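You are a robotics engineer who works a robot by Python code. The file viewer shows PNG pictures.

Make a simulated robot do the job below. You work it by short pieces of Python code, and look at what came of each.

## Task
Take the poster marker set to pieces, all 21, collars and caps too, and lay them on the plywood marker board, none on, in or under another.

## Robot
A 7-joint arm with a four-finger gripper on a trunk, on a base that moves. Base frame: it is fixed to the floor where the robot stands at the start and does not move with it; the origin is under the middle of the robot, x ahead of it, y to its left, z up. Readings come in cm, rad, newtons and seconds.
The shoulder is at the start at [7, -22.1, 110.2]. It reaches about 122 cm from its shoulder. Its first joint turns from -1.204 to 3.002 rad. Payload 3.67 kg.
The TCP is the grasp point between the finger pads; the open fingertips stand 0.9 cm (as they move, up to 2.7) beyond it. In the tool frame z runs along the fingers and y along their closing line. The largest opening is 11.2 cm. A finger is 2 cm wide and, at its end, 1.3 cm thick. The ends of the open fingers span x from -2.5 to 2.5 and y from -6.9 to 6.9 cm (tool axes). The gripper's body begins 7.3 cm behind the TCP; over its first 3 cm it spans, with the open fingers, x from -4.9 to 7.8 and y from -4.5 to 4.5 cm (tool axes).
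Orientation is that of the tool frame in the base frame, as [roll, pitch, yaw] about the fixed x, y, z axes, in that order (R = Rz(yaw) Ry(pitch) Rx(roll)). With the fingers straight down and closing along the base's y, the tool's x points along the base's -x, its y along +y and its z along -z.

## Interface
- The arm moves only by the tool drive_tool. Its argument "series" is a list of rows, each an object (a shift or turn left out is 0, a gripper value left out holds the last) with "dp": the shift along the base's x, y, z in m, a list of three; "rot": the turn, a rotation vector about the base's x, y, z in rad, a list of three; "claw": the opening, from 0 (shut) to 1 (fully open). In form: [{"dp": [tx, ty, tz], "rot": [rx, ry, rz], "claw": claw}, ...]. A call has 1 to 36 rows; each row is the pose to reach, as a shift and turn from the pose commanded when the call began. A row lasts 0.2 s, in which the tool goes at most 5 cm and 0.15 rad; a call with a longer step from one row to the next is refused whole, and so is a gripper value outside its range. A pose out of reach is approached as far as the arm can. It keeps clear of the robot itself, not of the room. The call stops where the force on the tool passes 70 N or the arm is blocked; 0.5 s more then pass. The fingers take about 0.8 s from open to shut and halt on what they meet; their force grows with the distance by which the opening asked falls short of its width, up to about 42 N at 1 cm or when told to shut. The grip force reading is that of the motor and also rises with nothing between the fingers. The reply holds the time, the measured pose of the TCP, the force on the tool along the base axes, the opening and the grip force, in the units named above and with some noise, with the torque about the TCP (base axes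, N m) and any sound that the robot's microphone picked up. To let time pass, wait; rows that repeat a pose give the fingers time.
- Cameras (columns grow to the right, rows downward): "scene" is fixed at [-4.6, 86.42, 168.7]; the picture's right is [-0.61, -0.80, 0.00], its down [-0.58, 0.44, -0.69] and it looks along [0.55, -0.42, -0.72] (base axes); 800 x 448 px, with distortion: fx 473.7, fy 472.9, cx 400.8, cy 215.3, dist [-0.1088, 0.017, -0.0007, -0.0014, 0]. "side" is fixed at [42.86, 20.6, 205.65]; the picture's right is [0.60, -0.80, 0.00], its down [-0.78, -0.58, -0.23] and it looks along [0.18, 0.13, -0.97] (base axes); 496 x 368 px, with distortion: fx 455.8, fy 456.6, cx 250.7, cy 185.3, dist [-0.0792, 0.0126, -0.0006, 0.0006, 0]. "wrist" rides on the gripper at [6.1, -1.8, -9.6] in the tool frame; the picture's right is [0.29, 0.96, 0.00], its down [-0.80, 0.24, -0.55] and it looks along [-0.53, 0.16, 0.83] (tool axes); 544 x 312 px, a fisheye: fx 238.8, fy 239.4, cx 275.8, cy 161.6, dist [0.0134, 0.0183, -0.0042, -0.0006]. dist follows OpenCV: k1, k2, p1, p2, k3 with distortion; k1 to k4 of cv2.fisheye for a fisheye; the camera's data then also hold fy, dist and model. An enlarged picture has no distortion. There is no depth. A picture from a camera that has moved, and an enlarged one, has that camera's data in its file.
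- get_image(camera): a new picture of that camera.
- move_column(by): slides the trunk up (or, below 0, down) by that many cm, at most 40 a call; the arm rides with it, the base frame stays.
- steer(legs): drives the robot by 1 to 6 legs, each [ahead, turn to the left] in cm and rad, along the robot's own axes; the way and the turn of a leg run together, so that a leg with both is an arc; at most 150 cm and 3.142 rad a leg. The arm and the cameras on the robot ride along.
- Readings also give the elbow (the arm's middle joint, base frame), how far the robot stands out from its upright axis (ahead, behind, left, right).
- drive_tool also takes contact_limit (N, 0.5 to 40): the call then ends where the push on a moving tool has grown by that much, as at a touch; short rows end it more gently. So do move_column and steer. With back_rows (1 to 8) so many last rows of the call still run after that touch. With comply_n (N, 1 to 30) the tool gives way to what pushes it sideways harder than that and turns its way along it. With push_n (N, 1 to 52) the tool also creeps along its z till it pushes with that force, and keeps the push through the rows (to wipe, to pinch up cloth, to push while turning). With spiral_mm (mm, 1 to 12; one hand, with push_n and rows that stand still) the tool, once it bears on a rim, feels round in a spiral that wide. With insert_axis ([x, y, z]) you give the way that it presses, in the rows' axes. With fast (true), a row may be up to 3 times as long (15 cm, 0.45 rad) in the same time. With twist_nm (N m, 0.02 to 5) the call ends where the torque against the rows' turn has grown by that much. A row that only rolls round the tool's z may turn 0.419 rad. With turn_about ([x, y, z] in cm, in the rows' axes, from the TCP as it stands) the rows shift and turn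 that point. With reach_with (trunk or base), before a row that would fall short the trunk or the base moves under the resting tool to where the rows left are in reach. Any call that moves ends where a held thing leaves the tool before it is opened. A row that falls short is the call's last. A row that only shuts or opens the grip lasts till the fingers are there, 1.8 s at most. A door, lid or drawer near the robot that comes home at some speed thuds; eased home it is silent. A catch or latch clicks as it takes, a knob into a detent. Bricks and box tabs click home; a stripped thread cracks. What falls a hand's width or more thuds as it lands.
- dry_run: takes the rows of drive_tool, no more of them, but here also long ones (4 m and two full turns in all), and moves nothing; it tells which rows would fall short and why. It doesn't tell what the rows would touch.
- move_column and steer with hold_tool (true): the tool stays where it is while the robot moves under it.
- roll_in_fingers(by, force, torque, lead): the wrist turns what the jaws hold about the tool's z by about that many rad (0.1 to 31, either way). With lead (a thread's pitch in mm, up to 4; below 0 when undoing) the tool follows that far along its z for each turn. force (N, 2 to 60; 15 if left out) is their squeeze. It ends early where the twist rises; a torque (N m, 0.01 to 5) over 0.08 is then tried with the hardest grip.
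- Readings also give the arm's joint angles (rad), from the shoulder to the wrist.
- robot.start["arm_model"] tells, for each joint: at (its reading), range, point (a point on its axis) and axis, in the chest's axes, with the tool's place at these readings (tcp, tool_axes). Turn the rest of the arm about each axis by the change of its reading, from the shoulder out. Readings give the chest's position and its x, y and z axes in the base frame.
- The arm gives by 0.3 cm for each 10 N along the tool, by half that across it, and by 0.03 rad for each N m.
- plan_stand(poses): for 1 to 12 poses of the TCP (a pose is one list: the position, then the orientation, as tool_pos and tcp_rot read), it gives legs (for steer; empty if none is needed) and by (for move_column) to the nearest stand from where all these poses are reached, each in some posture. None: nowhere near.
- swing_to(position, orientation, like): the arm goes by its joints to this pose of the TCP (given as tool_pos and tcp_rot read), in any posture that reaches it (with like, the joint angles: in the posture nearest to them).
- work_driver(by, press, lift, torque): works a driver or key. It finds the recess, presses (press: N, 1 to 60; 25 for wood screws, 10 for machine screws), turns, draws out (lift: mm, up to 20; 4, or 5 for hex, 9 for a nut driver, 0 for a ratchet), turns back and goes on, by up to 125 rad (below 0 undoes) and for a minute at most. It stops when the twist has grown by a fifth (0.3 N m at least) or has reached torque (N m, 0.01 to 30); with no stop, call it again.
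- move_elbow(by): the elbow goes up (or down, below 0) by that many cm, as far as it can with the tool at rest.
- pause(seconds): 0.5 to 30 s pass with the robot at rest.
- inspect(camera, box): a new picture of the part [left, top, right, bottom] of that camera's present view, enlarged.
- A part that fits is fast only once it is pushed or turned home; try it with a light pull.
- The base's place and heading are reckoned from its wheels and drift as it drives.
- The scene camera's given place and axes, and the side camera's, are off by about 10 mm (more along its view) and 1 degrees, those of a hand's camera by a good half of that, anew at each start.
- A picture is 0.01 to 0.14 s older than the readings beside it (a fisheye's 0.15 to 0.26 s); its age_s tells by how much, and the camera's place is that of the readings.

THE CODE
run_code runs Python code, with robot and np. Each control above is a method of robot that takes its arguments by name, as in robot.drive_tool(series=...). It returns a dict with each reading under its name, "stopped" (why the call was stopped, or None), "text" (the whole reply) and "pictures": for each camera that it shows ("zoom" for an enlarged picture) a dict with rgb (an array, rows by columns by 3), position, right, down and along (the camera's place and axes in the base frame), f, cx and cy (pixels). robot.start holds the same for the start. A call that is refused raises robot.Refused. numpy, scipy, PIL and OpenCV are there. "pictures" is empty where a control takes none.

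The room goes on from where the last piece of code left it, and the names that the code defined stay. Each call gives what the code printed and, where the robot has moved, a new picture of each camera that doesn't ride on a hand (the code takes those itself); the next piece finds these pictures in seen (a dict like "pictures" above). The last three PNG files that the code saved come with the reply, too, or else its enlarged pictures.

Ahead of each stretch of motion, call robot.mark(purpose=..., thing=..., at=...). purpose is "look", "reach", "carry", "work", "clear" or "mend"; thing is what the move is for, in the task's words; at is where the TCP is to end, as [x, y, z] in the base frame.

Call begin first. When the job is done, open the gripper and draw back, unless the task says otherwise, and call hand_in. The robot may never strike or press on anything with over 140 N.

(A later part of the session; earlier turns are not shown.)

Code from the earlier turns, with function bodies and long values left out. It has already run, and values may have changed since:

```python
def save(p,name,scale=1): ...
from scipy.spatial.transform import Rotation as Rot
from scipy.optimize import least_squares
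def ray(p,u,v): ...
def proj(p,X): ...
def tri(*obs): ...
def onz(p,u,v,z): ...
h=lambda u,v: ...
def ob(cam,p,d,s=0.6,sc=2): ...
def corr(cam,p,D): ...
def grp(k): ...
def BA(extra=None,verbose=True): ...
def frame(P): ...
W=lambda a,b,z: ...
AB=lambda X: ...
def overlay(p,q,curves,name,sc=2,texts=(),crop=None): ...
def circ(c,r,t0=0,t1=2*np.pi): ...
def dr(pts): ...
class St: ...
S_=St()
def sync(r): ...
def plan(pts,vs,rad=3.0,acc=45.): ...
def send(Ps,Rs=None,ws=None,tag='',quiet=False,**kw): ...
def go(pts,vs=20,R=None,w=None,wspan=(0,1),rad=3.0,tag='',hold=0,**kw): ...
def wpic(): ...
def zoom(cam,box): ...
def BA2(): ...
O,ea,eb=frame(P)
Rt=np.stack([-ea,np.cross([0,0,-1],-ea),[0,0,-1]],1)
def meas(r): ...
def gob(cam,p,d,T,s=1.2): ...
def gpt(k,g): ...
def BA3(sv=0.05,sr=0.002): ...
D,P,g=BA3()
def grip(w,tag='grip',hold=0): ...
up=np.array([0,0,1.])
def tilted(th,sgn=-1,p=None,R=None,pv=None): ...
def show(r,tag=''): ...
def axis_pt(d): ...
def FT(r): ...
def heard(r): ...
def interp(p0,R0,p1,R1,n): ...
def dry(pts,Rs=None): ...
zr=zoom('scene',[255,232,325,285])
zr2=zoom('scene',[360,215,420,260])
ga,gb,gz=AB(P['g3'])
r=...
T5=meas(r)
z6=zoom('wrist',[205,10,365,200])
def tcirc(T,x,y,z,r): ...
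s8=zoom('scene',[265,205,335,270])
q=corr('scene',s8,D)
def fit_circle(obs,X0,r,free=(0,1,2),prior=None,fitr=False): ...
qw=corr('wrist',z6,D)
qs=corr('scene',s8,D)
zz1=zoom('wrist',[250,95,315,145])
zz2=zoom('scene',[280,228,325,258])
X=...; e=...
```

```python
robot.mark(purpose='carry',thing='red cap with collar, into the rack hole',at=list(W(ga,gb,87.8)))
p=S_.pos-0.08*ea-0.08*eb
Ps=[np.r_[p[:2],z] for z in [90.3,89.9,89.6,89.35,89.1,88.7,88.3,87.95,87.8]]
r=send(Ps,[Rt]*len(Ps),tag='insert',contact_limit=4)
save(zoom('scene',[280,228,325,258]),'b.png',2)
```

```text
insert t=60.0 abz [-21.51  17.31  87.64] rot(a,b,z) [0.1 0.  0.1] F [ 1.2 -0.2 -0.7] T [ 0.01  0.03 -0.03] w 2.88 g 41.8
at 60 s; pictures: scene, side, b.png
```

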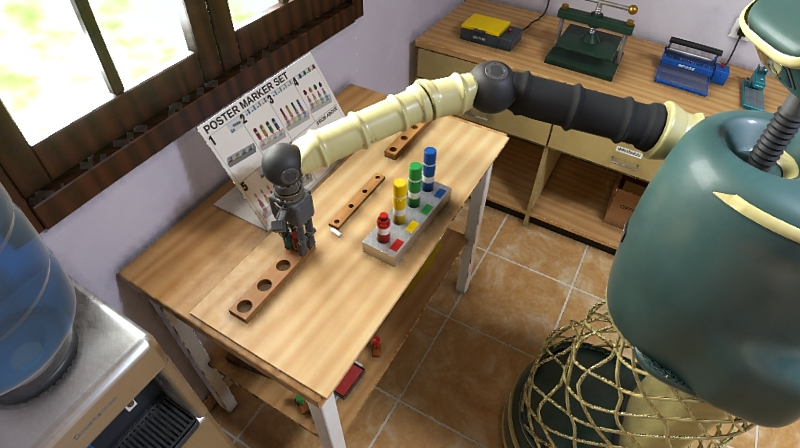

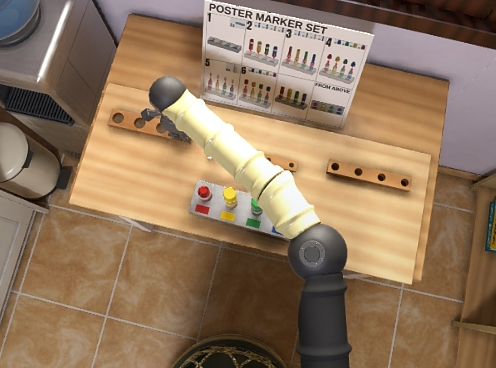

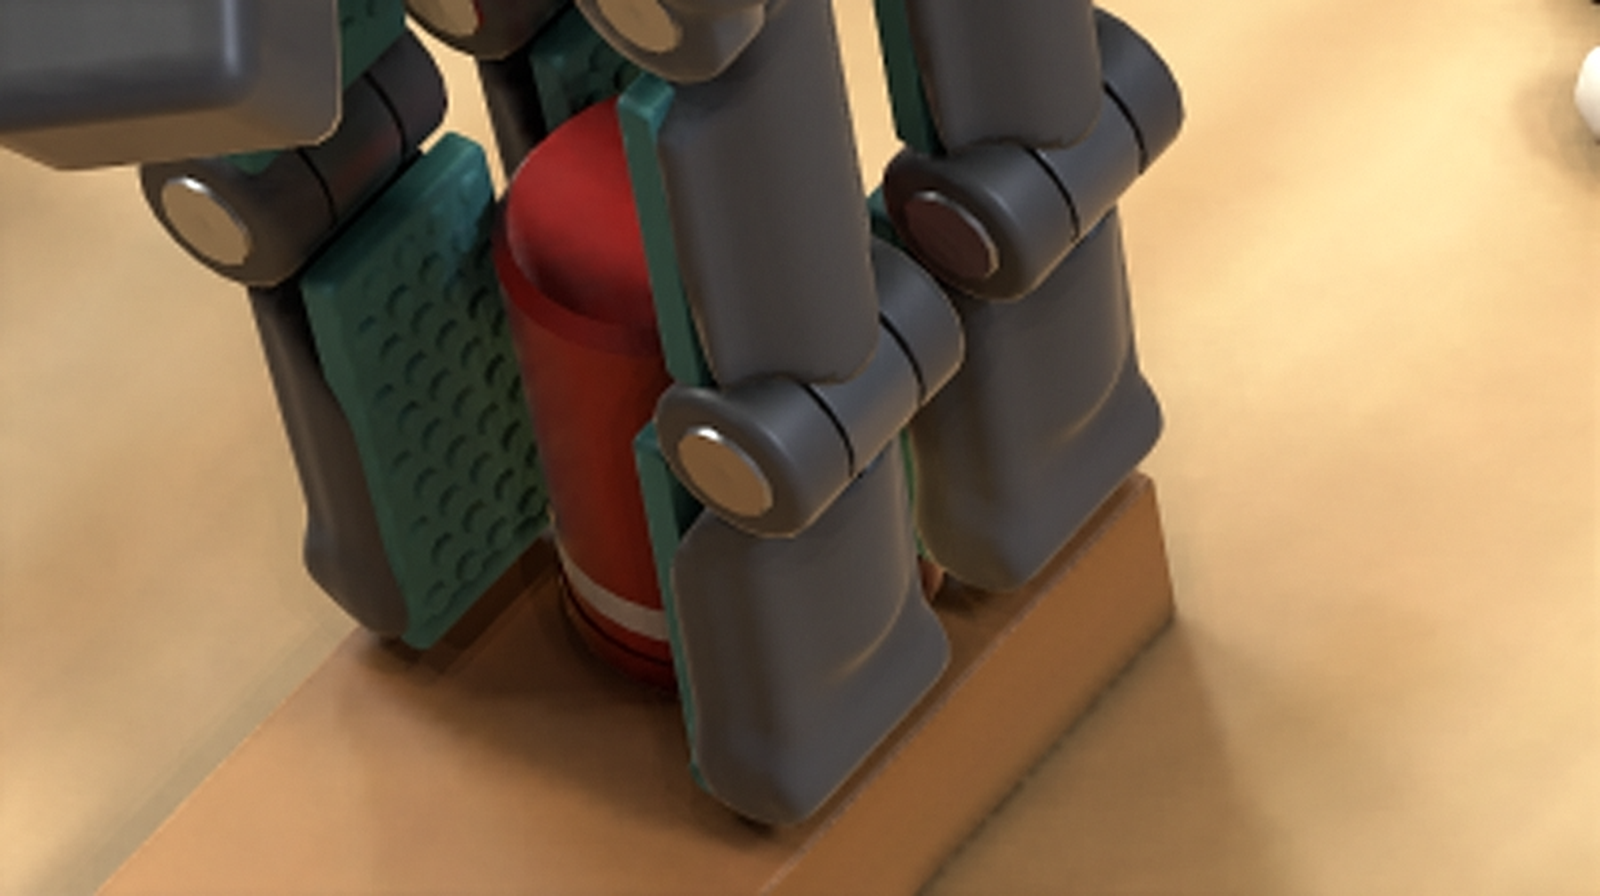

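```python
robot.mark(purpose='work',thing='red cap',at=list(W(ga,gb-0.5,87.8)))
def lean(th,dirv,p,R,pv):
    Q=Rot.from_rotvec(np.cross(up,dirv)*np.radians(th)).as_matrix()
    return pv+Q@(p-pv),Q@R
pv=axis_pt(4.1); p0=S_.pos.copy(); R0=S_.R.copy(); thp=0
for th in [2.5,3.7,4.9,6.1,7.3,8.5,9.7]:
    p1,R1=lean(th,-eb,p0,R0,pv)
    r=send([p1,p1],[R1]*2,tag='lean%.1f'%th); F,T=FT(r)
    if heard(r) or abs(T[0])>0.85 or np.abs(F).max()>12: break
save(zoom('scene',[270,222,330,265]),'b.png',2)
save(zoom('wrist',[235,60,325,160]),'a.png',2)
```

```text
lean2.5 t=60.5 abz [-21.46  17.11  87.79] rot(a,b,z) [2.6 0.1 0.1] F [-1.2  0.8  0.3] T [ 0.01 -0.    0.01] w 2.88 g 41.6  
lean3.7 t=61.2 abz [-21.41  17.1   87.81] rot(a,b,z) [ 3.4  0.2 -0. ] F [ 0.8 -1.6  1.3] T [-0.02 -0.04  0.01] w 2.88 g 41.8  
lean4.9 t=61.7 abz [-21.58  17.01  87.82] rot(a,b,z) [4.7 0.1 0.2] F [-0.9 -1.3  0.6] T [-0.07  0.05  0.02] w 2.88 g 42.3  
lean6.1 t=62.2 abz [-21.57  16.87  87.81] rot(a,b,z) [5.8 0.1 0. ] F [ 0.4 -0.8  4.1] T [-0.07  0.01 -0.04] w 2.88 g 41.6  
lean7.3 t=62.9 abz [-21.54  16.8   87.78] rot(a,b,z) [ 7.1  0.1 -0. ] F [-0.7  0.6  4.3] T [-0.01  0.01 -0.03] w 2.88 g 42.0  
lean8.5 t=63.4 abz [-21.59  16.7   87.82] rot(a,b,z) [ 8.1  0.2 -0. ] F [-1.9  0.9  5.1] T [-0.06  0.09 -0.02] w 2.88 g 41.3  
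lean9.7 t=63.9 abz [-21.53  16.61  87.9 ] rot(a,b,z) [ 9.2  0.2 -0.2] F [ 2.3 -0.5  3.8] T [-0.16 -0.03  0.  ] w 2.88 g 42.1
at 64 s; pictures: scene, side, b.png, a.png
```

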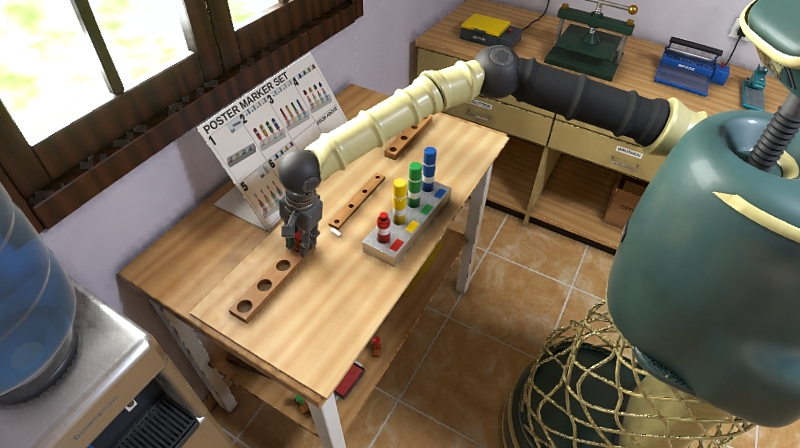

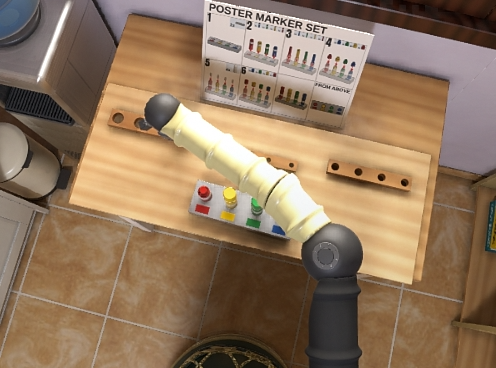

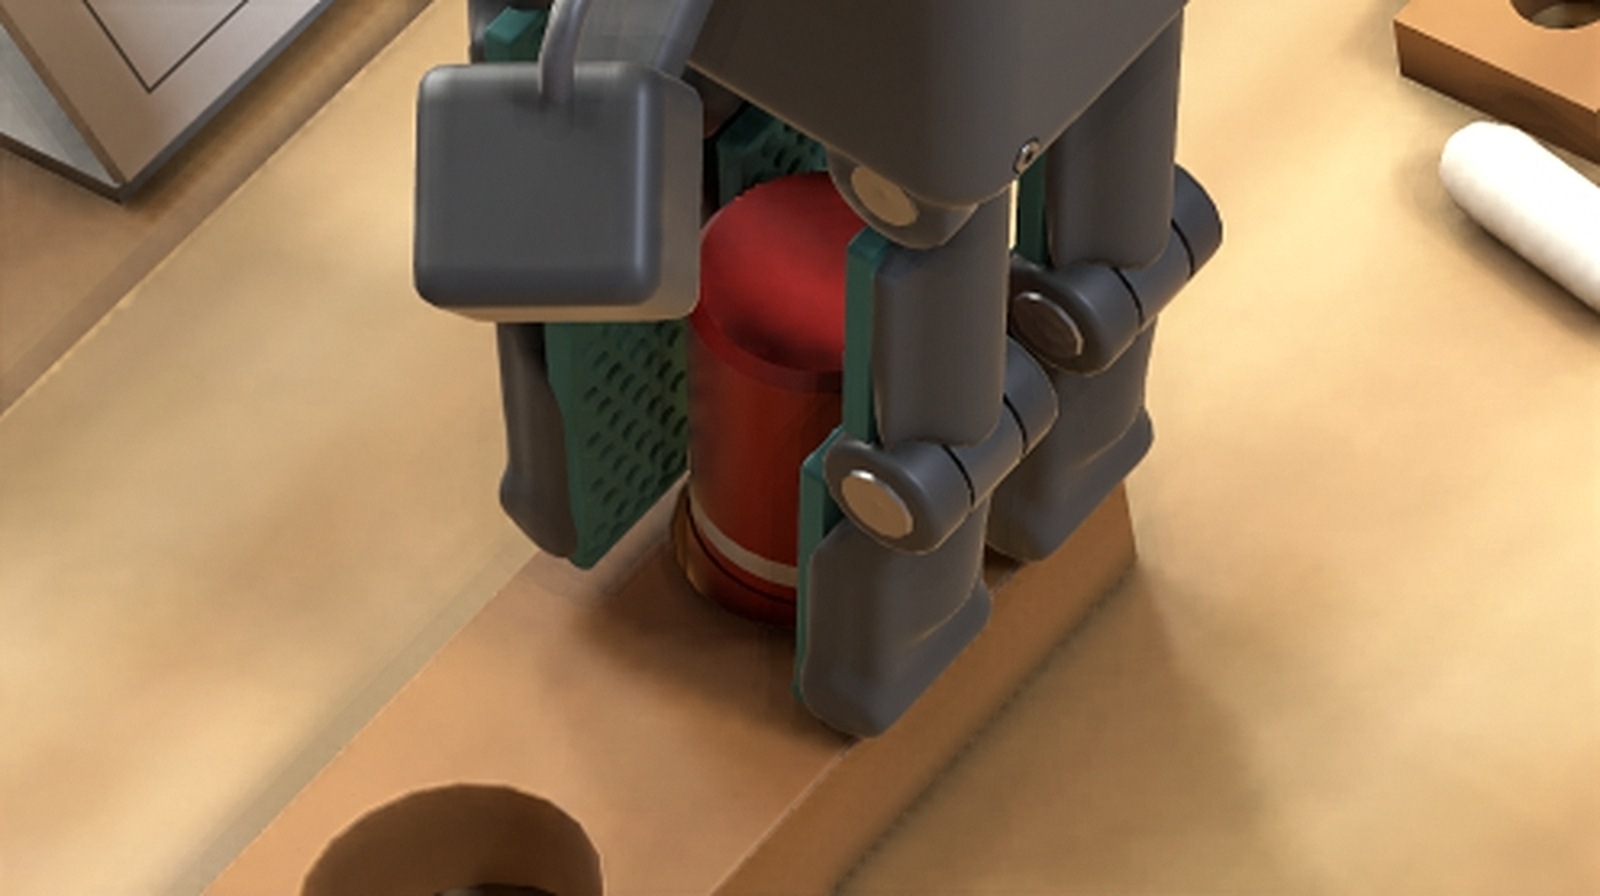

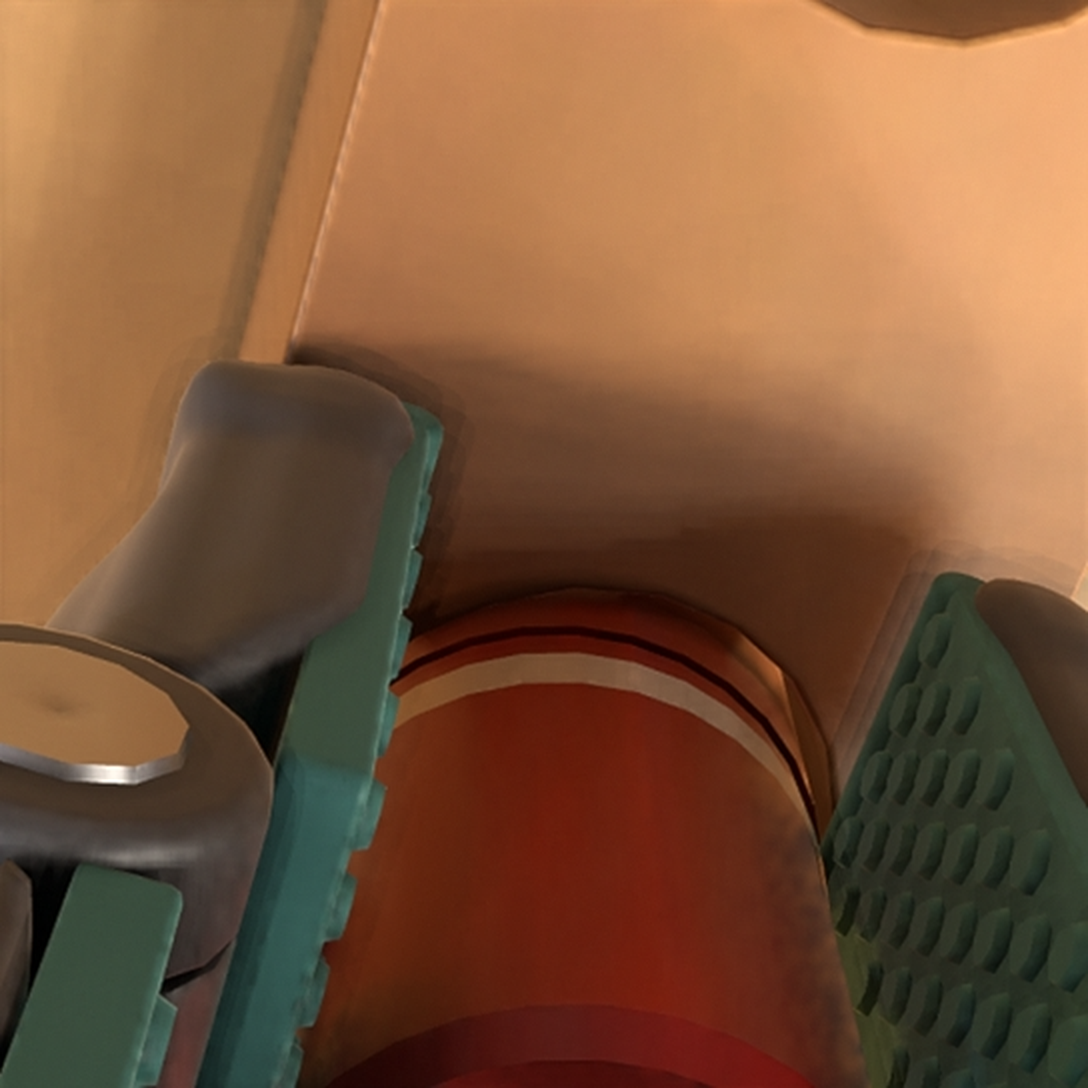

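```python
for i,th in enumerate([11,12.2,13.4,14.6,15.8]):
    p1,R1=lean(th,-eb,p0,R0,pv); p1=p1+up*(0.1+0.04*i)
    r=send([p1,p1],[R1]*2,tag='lean%.1f'%th); F,T=FT(r)
    if heard(r) or abs(T[0])>0.85 or np.abs(F).max()>14: break
save(zoom('scene',[270,222,330,265]),'b.png',2)
save(zoom('wrist',[235,60,325,160]),'a.png',2)
```

```text
lean11.0 t=64.4 abz [-21.42  16.53  87.94] rot(a,b,z) [10.4  0.3 -0.1] F [ 0.4 -0.7  1.5] T [-0.31 -0.03 -0.03] w 2.88 g 41.5  
lean12.2 t=64.9 abz [-21.44  16.49  87.96] rot(a,b,z) [10.9  0.1 -0.3] F [1.1 1.2 2.9] T [-0.77  0.01 -0.05] w 2.88 g 42.1  
lean13.4 t=65.4 abz [-21.52  16.55  87.91] rot(a,b,z) [11.5  0.2 -0.2] F [-0.5  6.9  2.5] T [-0.99 -0.03 -0.15] w 2.88 g 42.1
at 65 s; pictures: scene, side, b.png, a.png
```

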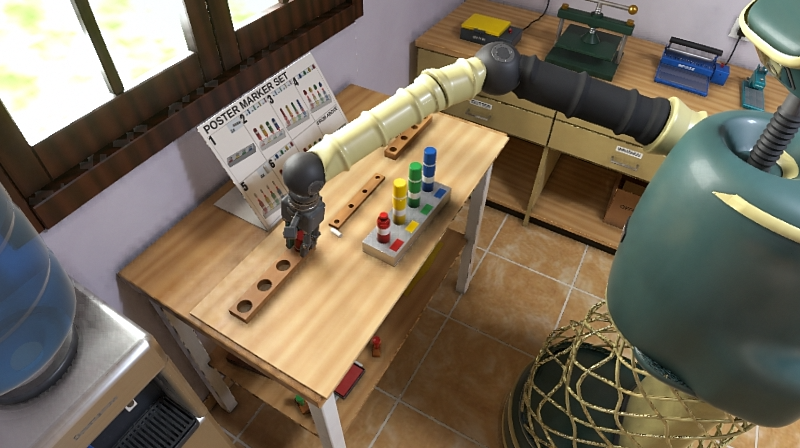

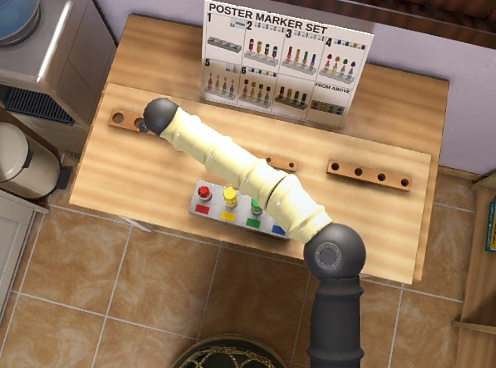

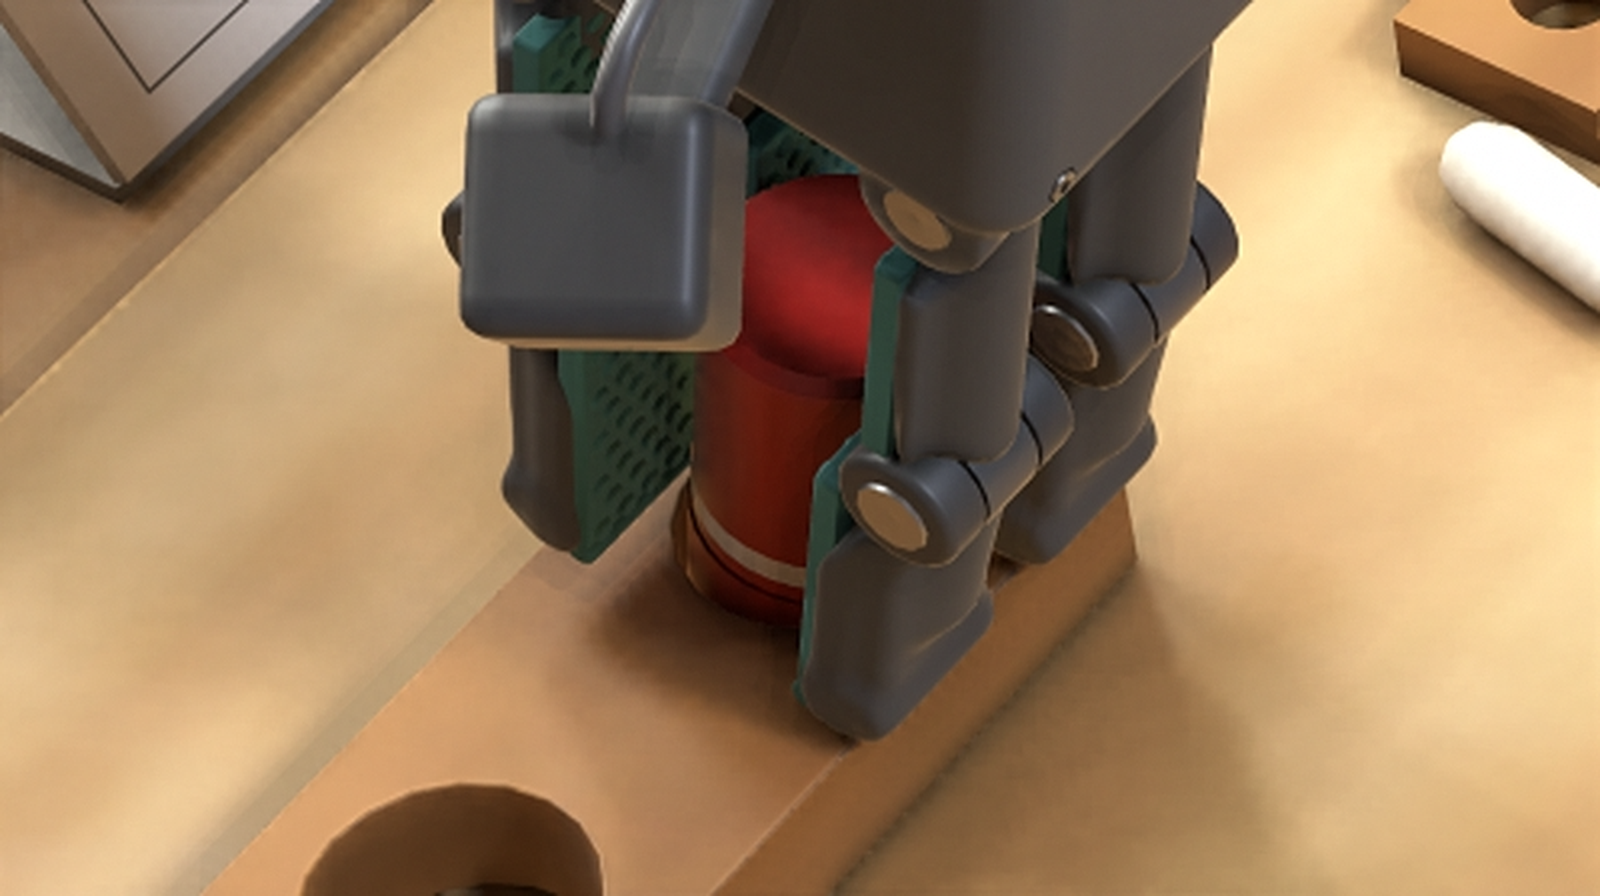

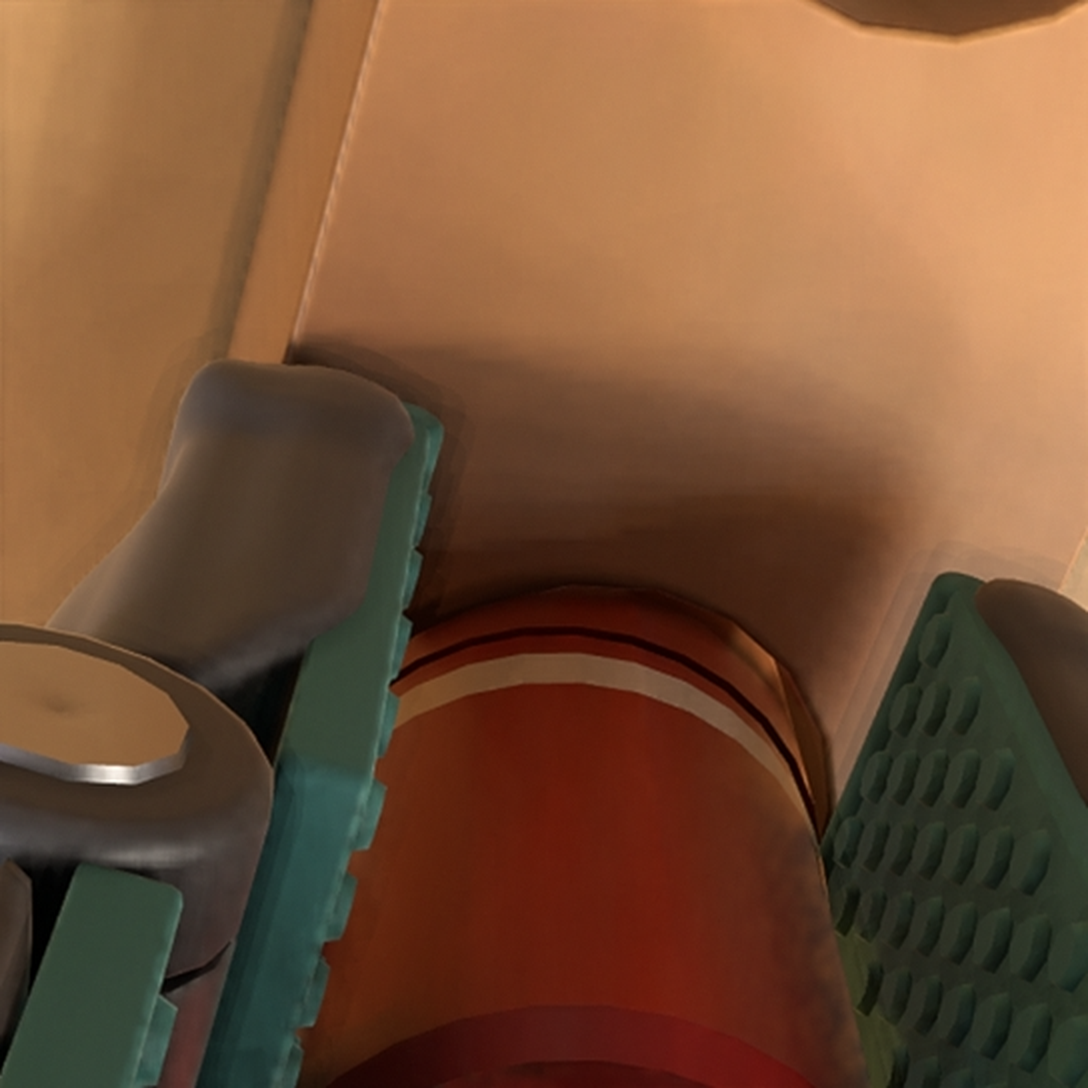

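```python
ax=-meas(r)[1][:,2]
for i in range(8):
    p1=S_.pos+ax*0.22
    r=send([p1,p1],[S_.R]*2,tag='pull%d'%i); F,T=FT(r)
    if heard(r) or abs(T[0])>1.5 or np.abs(F).max()>35 or abs(T[0])<0.2: break
save(zoom('scene',[270,222,330,265]),'b.png',2)
save(zoom('wrist',[235,60,325,160]),'a.png',2)
```

```text
pull0 t=65.9 abz [-21.52  16.54  87.93] rot(a,b,z) [11.7  0.2 -0. ] F [-0.6  5.6 -1.9] T [-0.9  -0.   -0.09] w 2.88 g 41.4  
pull1 t=66.7 abz [-21.5   16.42  88.21] rot(a,b,z) [13.5  0.2  0. ] F [-0.3  3.3 -0.3] T [ 0.07  0.02 -0.02] w 2.88 g 41.7  ['heard: pop']
at 67 s; pictures: scene, side, b.png, a.png
```

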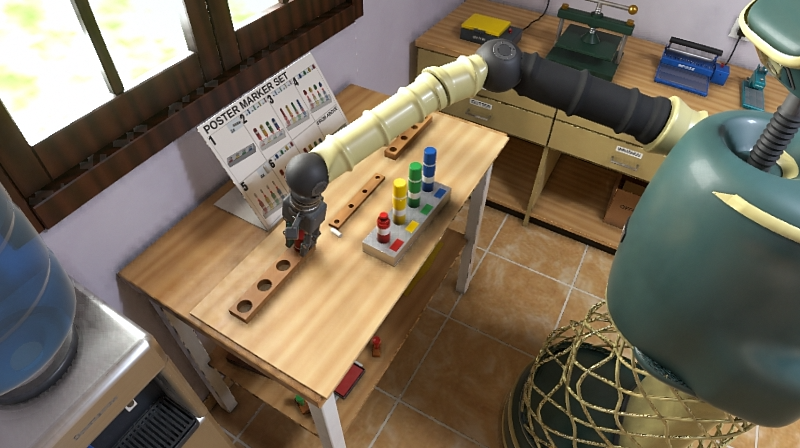

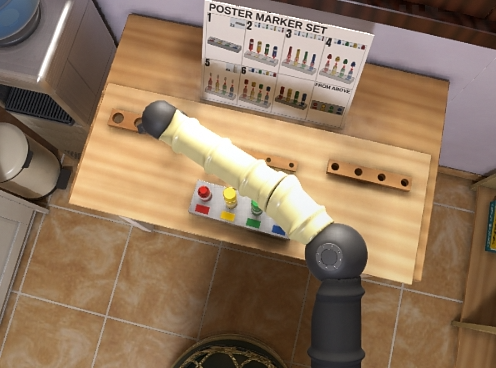

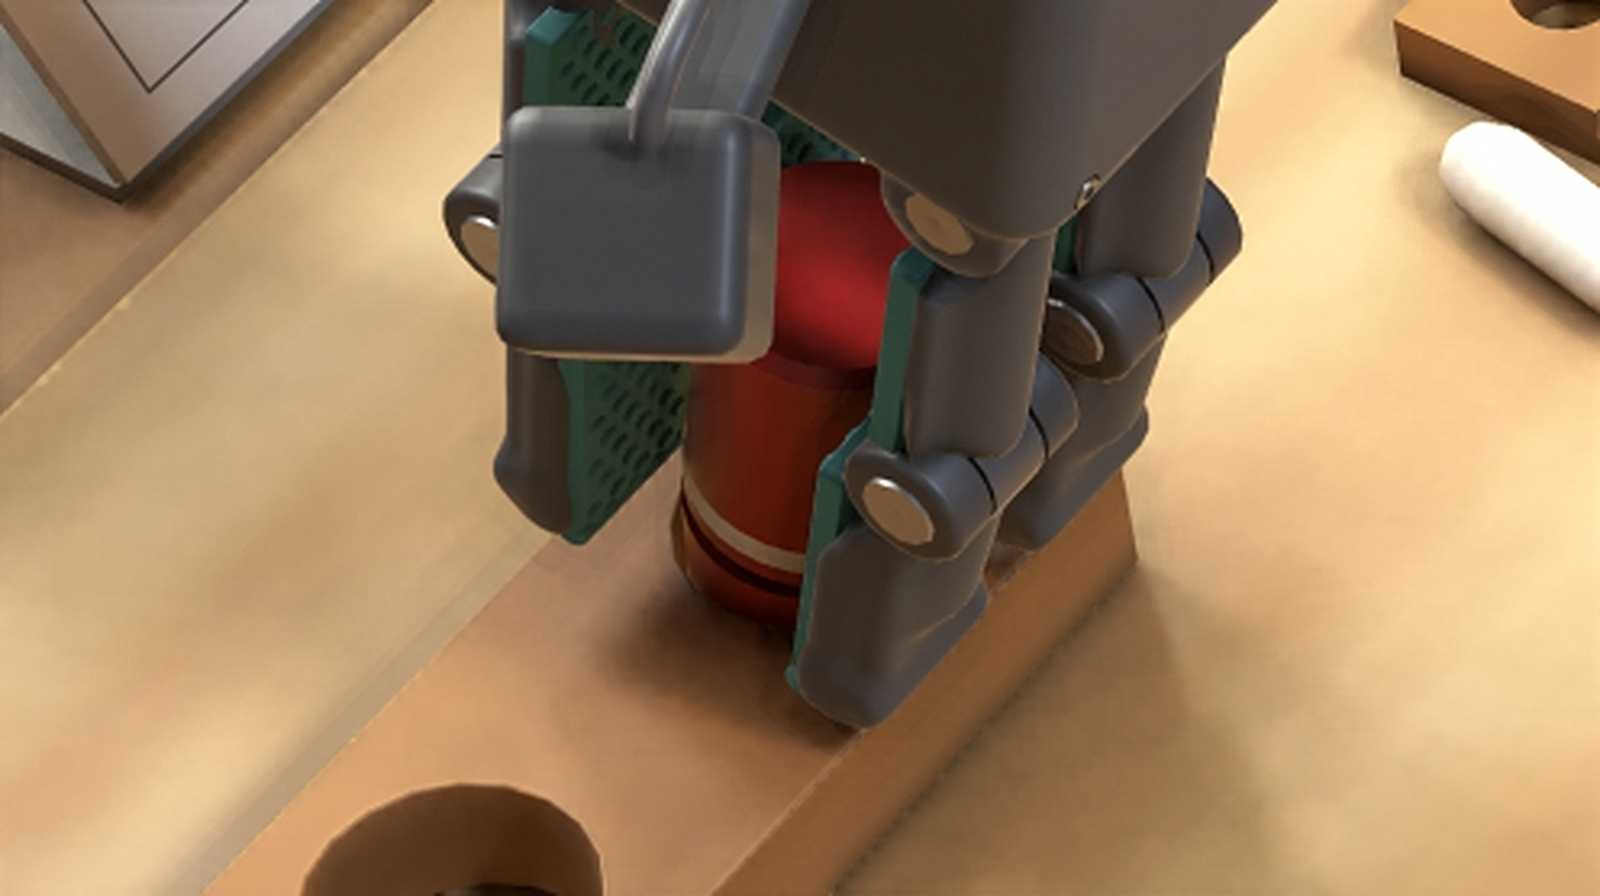

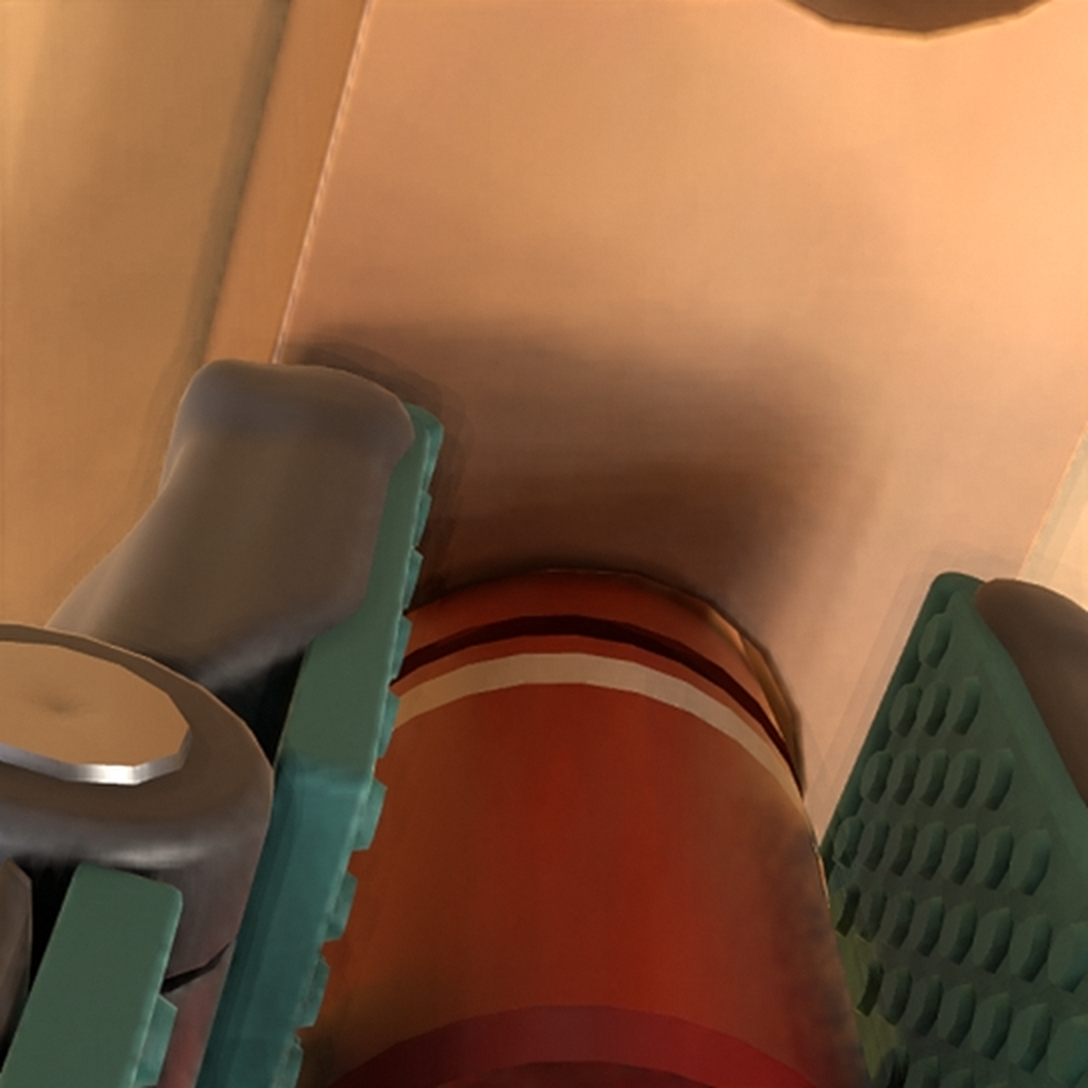

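```python
for a,b in [(-38,-3.5),(-38,4.5),(-35,4.5)]: print(a,b,dry([W(-25,8,92),W(a,b,92),W(a,b,85)]))
ZB=82.53
robot.mark(purpose='carry',thing='red cap',at=list(W(-37,-3.5,85.5)))
pN=W(ga-0.08,gb-0.05,88.75)
a1,b1=interp(S_.pos,S_.R,pN,Rt,4)
Ps,_=plan([pN,pN+up*3.2],[6],1)
r=send(a1+list(Ps),b1+[Rt]*len(Ps),tag='cap off')
save(zoom('scene',[270,222,330,265]),'b.png',2)
save(zoom('wrist',[235,60,325,160]),'a.png',2)
```

```text
-38 -3.5 every row is in reach
-38 4.5 every row is in reach
-35 4.5 every row is in reach
cap off t=68.8 abz [-21.6   17.46  92.05] rot(a,b,z) [-0.1  0.2 -0.3] F [-0.4  0.1  0.5] T [ 0.01 -0.    0.01] w 2.88 g 41.6
at 69 s; pictures: scene, side, b.png, a.png
```

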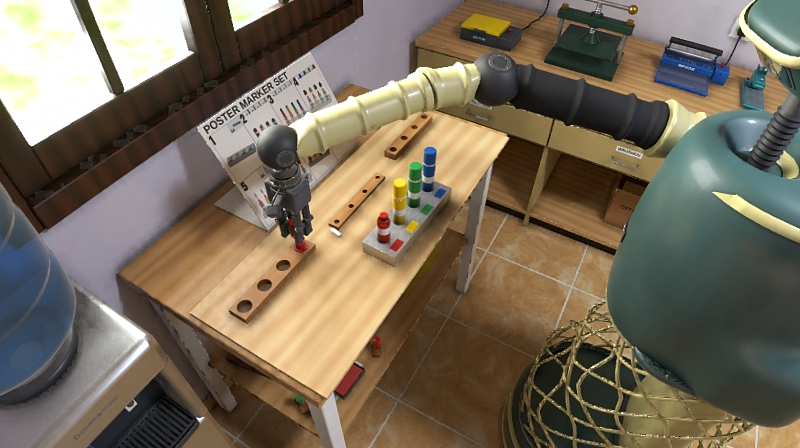

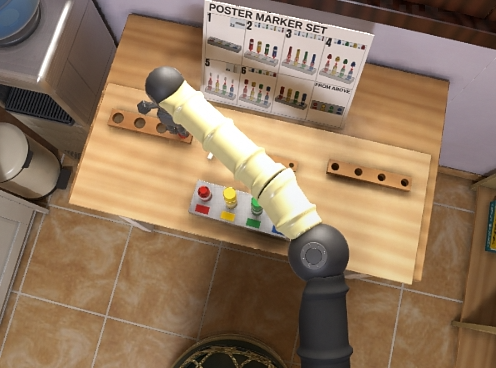

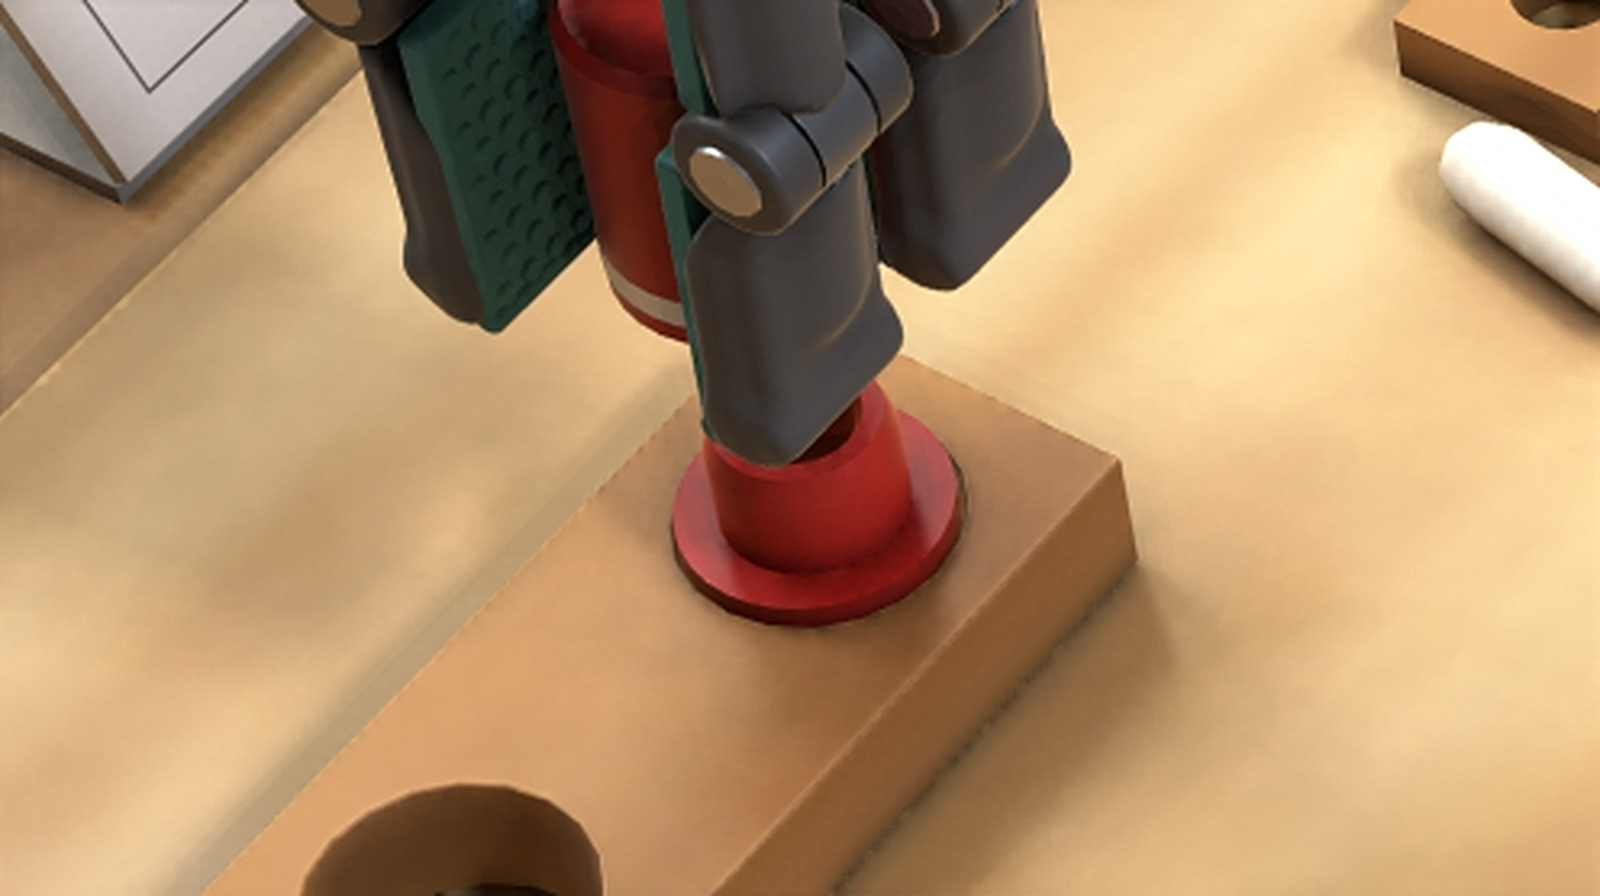

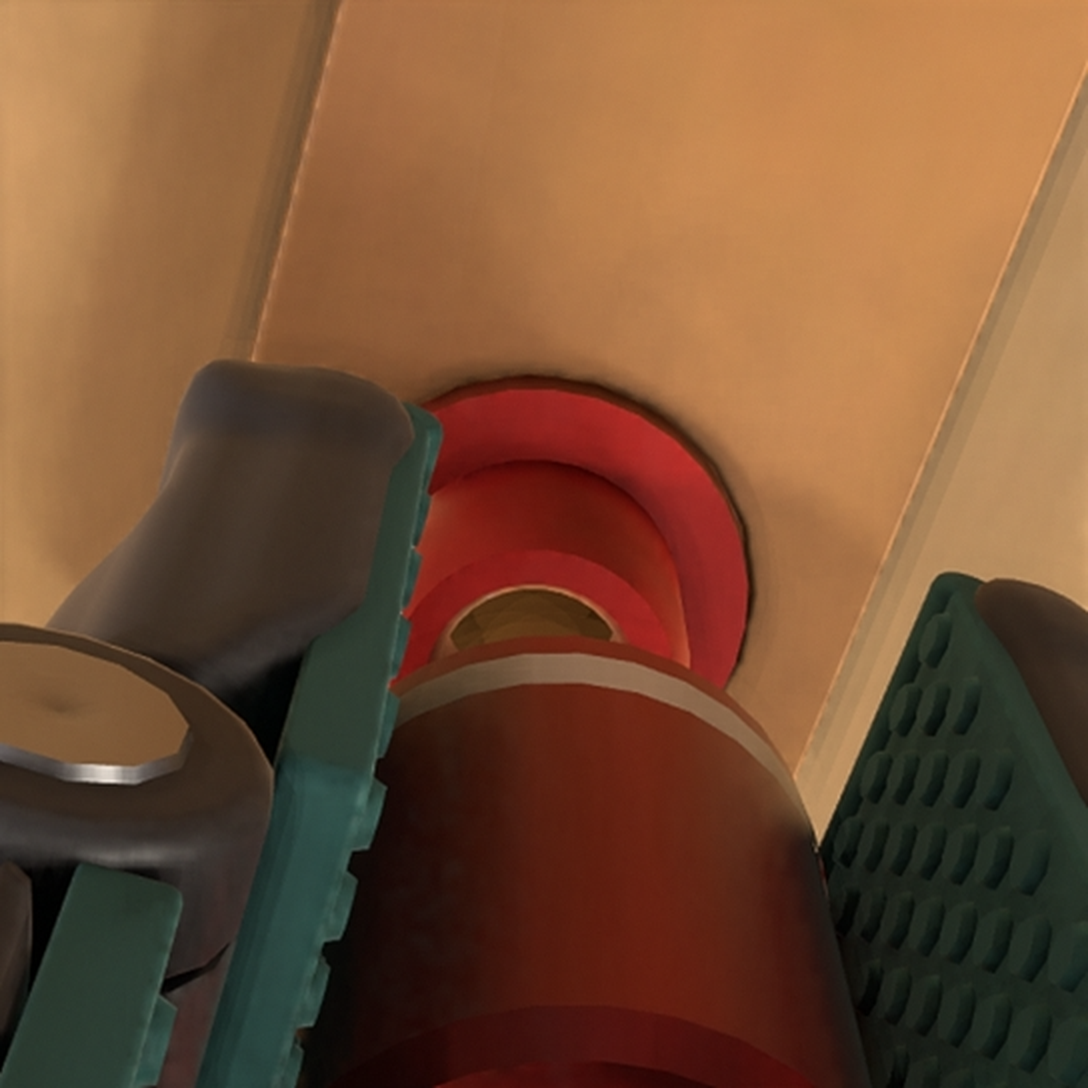

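```python
def touch_down(depth=1.2,lim=2.5,tag='touch',step=0.25):
    n=int(np.ceil(depth/step))
    return send([S_.pos-up*d for d in np.linspace(step,depth,n)],[S_.R]*n,tag=tag,contact_limit=lim)
r=go([W(-37,-3.5,91),W(-37,-3.5,86.1)],[20,10],R=Rt,rad=4,tag='to place')
r=touch_down()
save(zoom('scene',[280,295,370,365]),'b.png',2)
```

```text
to place t=71.1 abz [-37.12  -3.58  86.03] rot(a,b,z) [ 0.   0.2 -0.3] F [ 0.6  0.1 -1. ] T [0.03 0.01 0.  ] w 2.88 g 42.3  
touch t=72.4 abz [-36.98  -3.55  85.71] rot(a,b,z) [ 0.   0.1 -0.3] F [-0.5 -0.6  1.9] T [-0.01 -0.01  0.04] w 2.88 g 41.9 STOP stopped in row 4: the force on the tool changed by as much as was aske
at 72 s; pictures: scene, side, b.png
```

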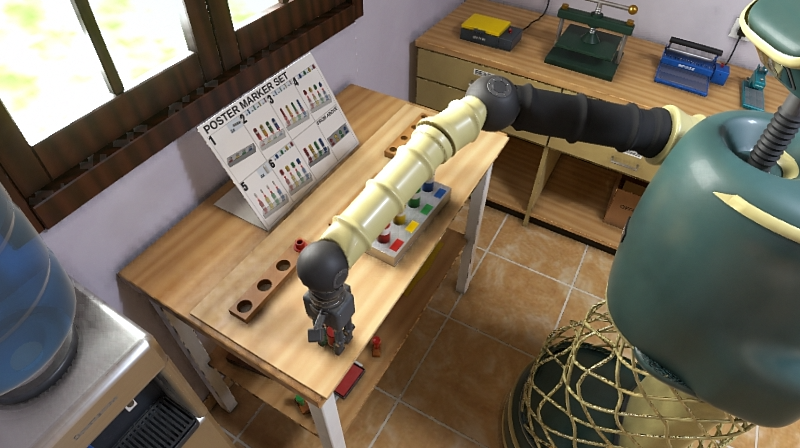

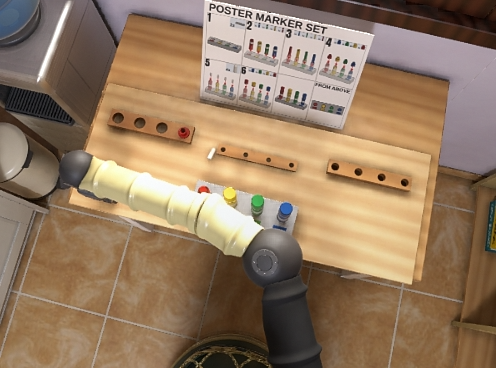

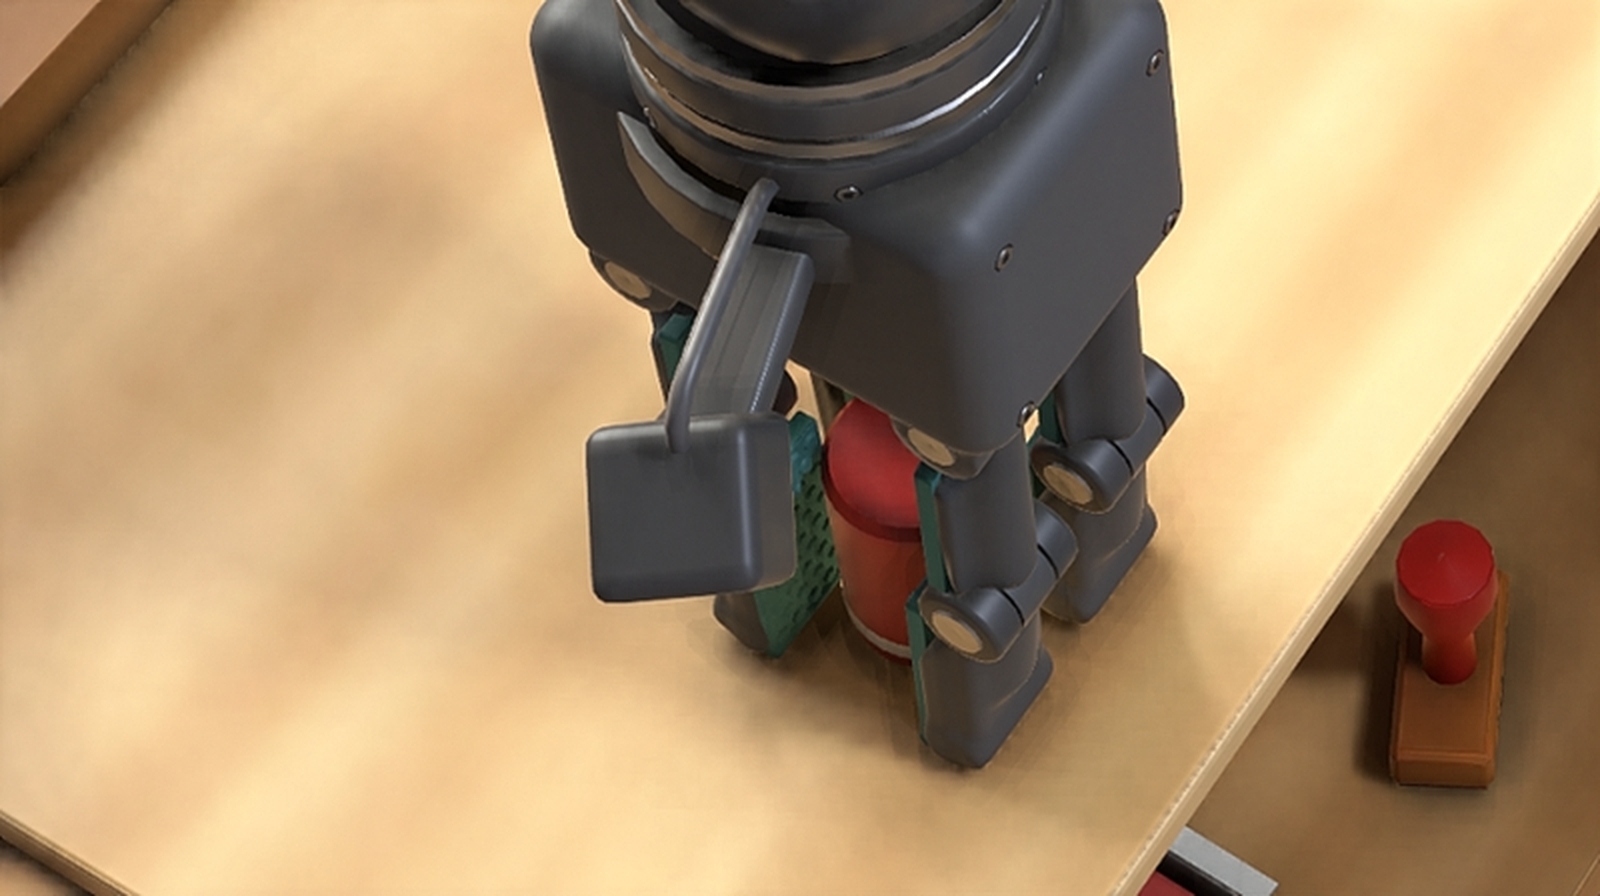

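```python
def release(w,thing):
    robot.mark(purpose='clear',thing=thing,at=list(S_.pos))
    return grip(w,'open')
release(4.4,'red cap')
robot.mark(purpose='reach',thing='red collar',at=list(W(ga,gb,87.75)))
r=go([S_.pos+up*7.5,W(ga,gb,93),W(ga,gb-0.03,87.75)],[12,22,9],R=Rt,rad=[2.5,3],w=3.8,wspan=(0.3,0.6),tag='to collar',hold=1)
T6=meas(r); z7=zoom('wrist',[225,70,335,200]); q=corr('wrist',z7,D)
overlay(z7,q,[(tcirc(T6,0,0,1.4,1.05),(0,255,0))],'a.png')
save(zoom('scene',[270,222,330,265]),'b.png',2)
```

```text
open t=72.9 abz [-36.98  -3.53  85.67] rot(a,b,z) [ 0.   0.1 -0.3] F [-0.1 -0.   0.4] T [-0.02 -0.01  0.03] w 4.36 g 0.1  
to collar t=76.2 abz [-21.53  17.44  87.74] rot(a,b,z) [ 0.  -0.2  0.3] F [-0.5 -0.3  0.3] T [-0.03 -0.01  0.01] w 3.77 g 0.1
at 76 s; pictures: scene, side, a.png, b.png
```

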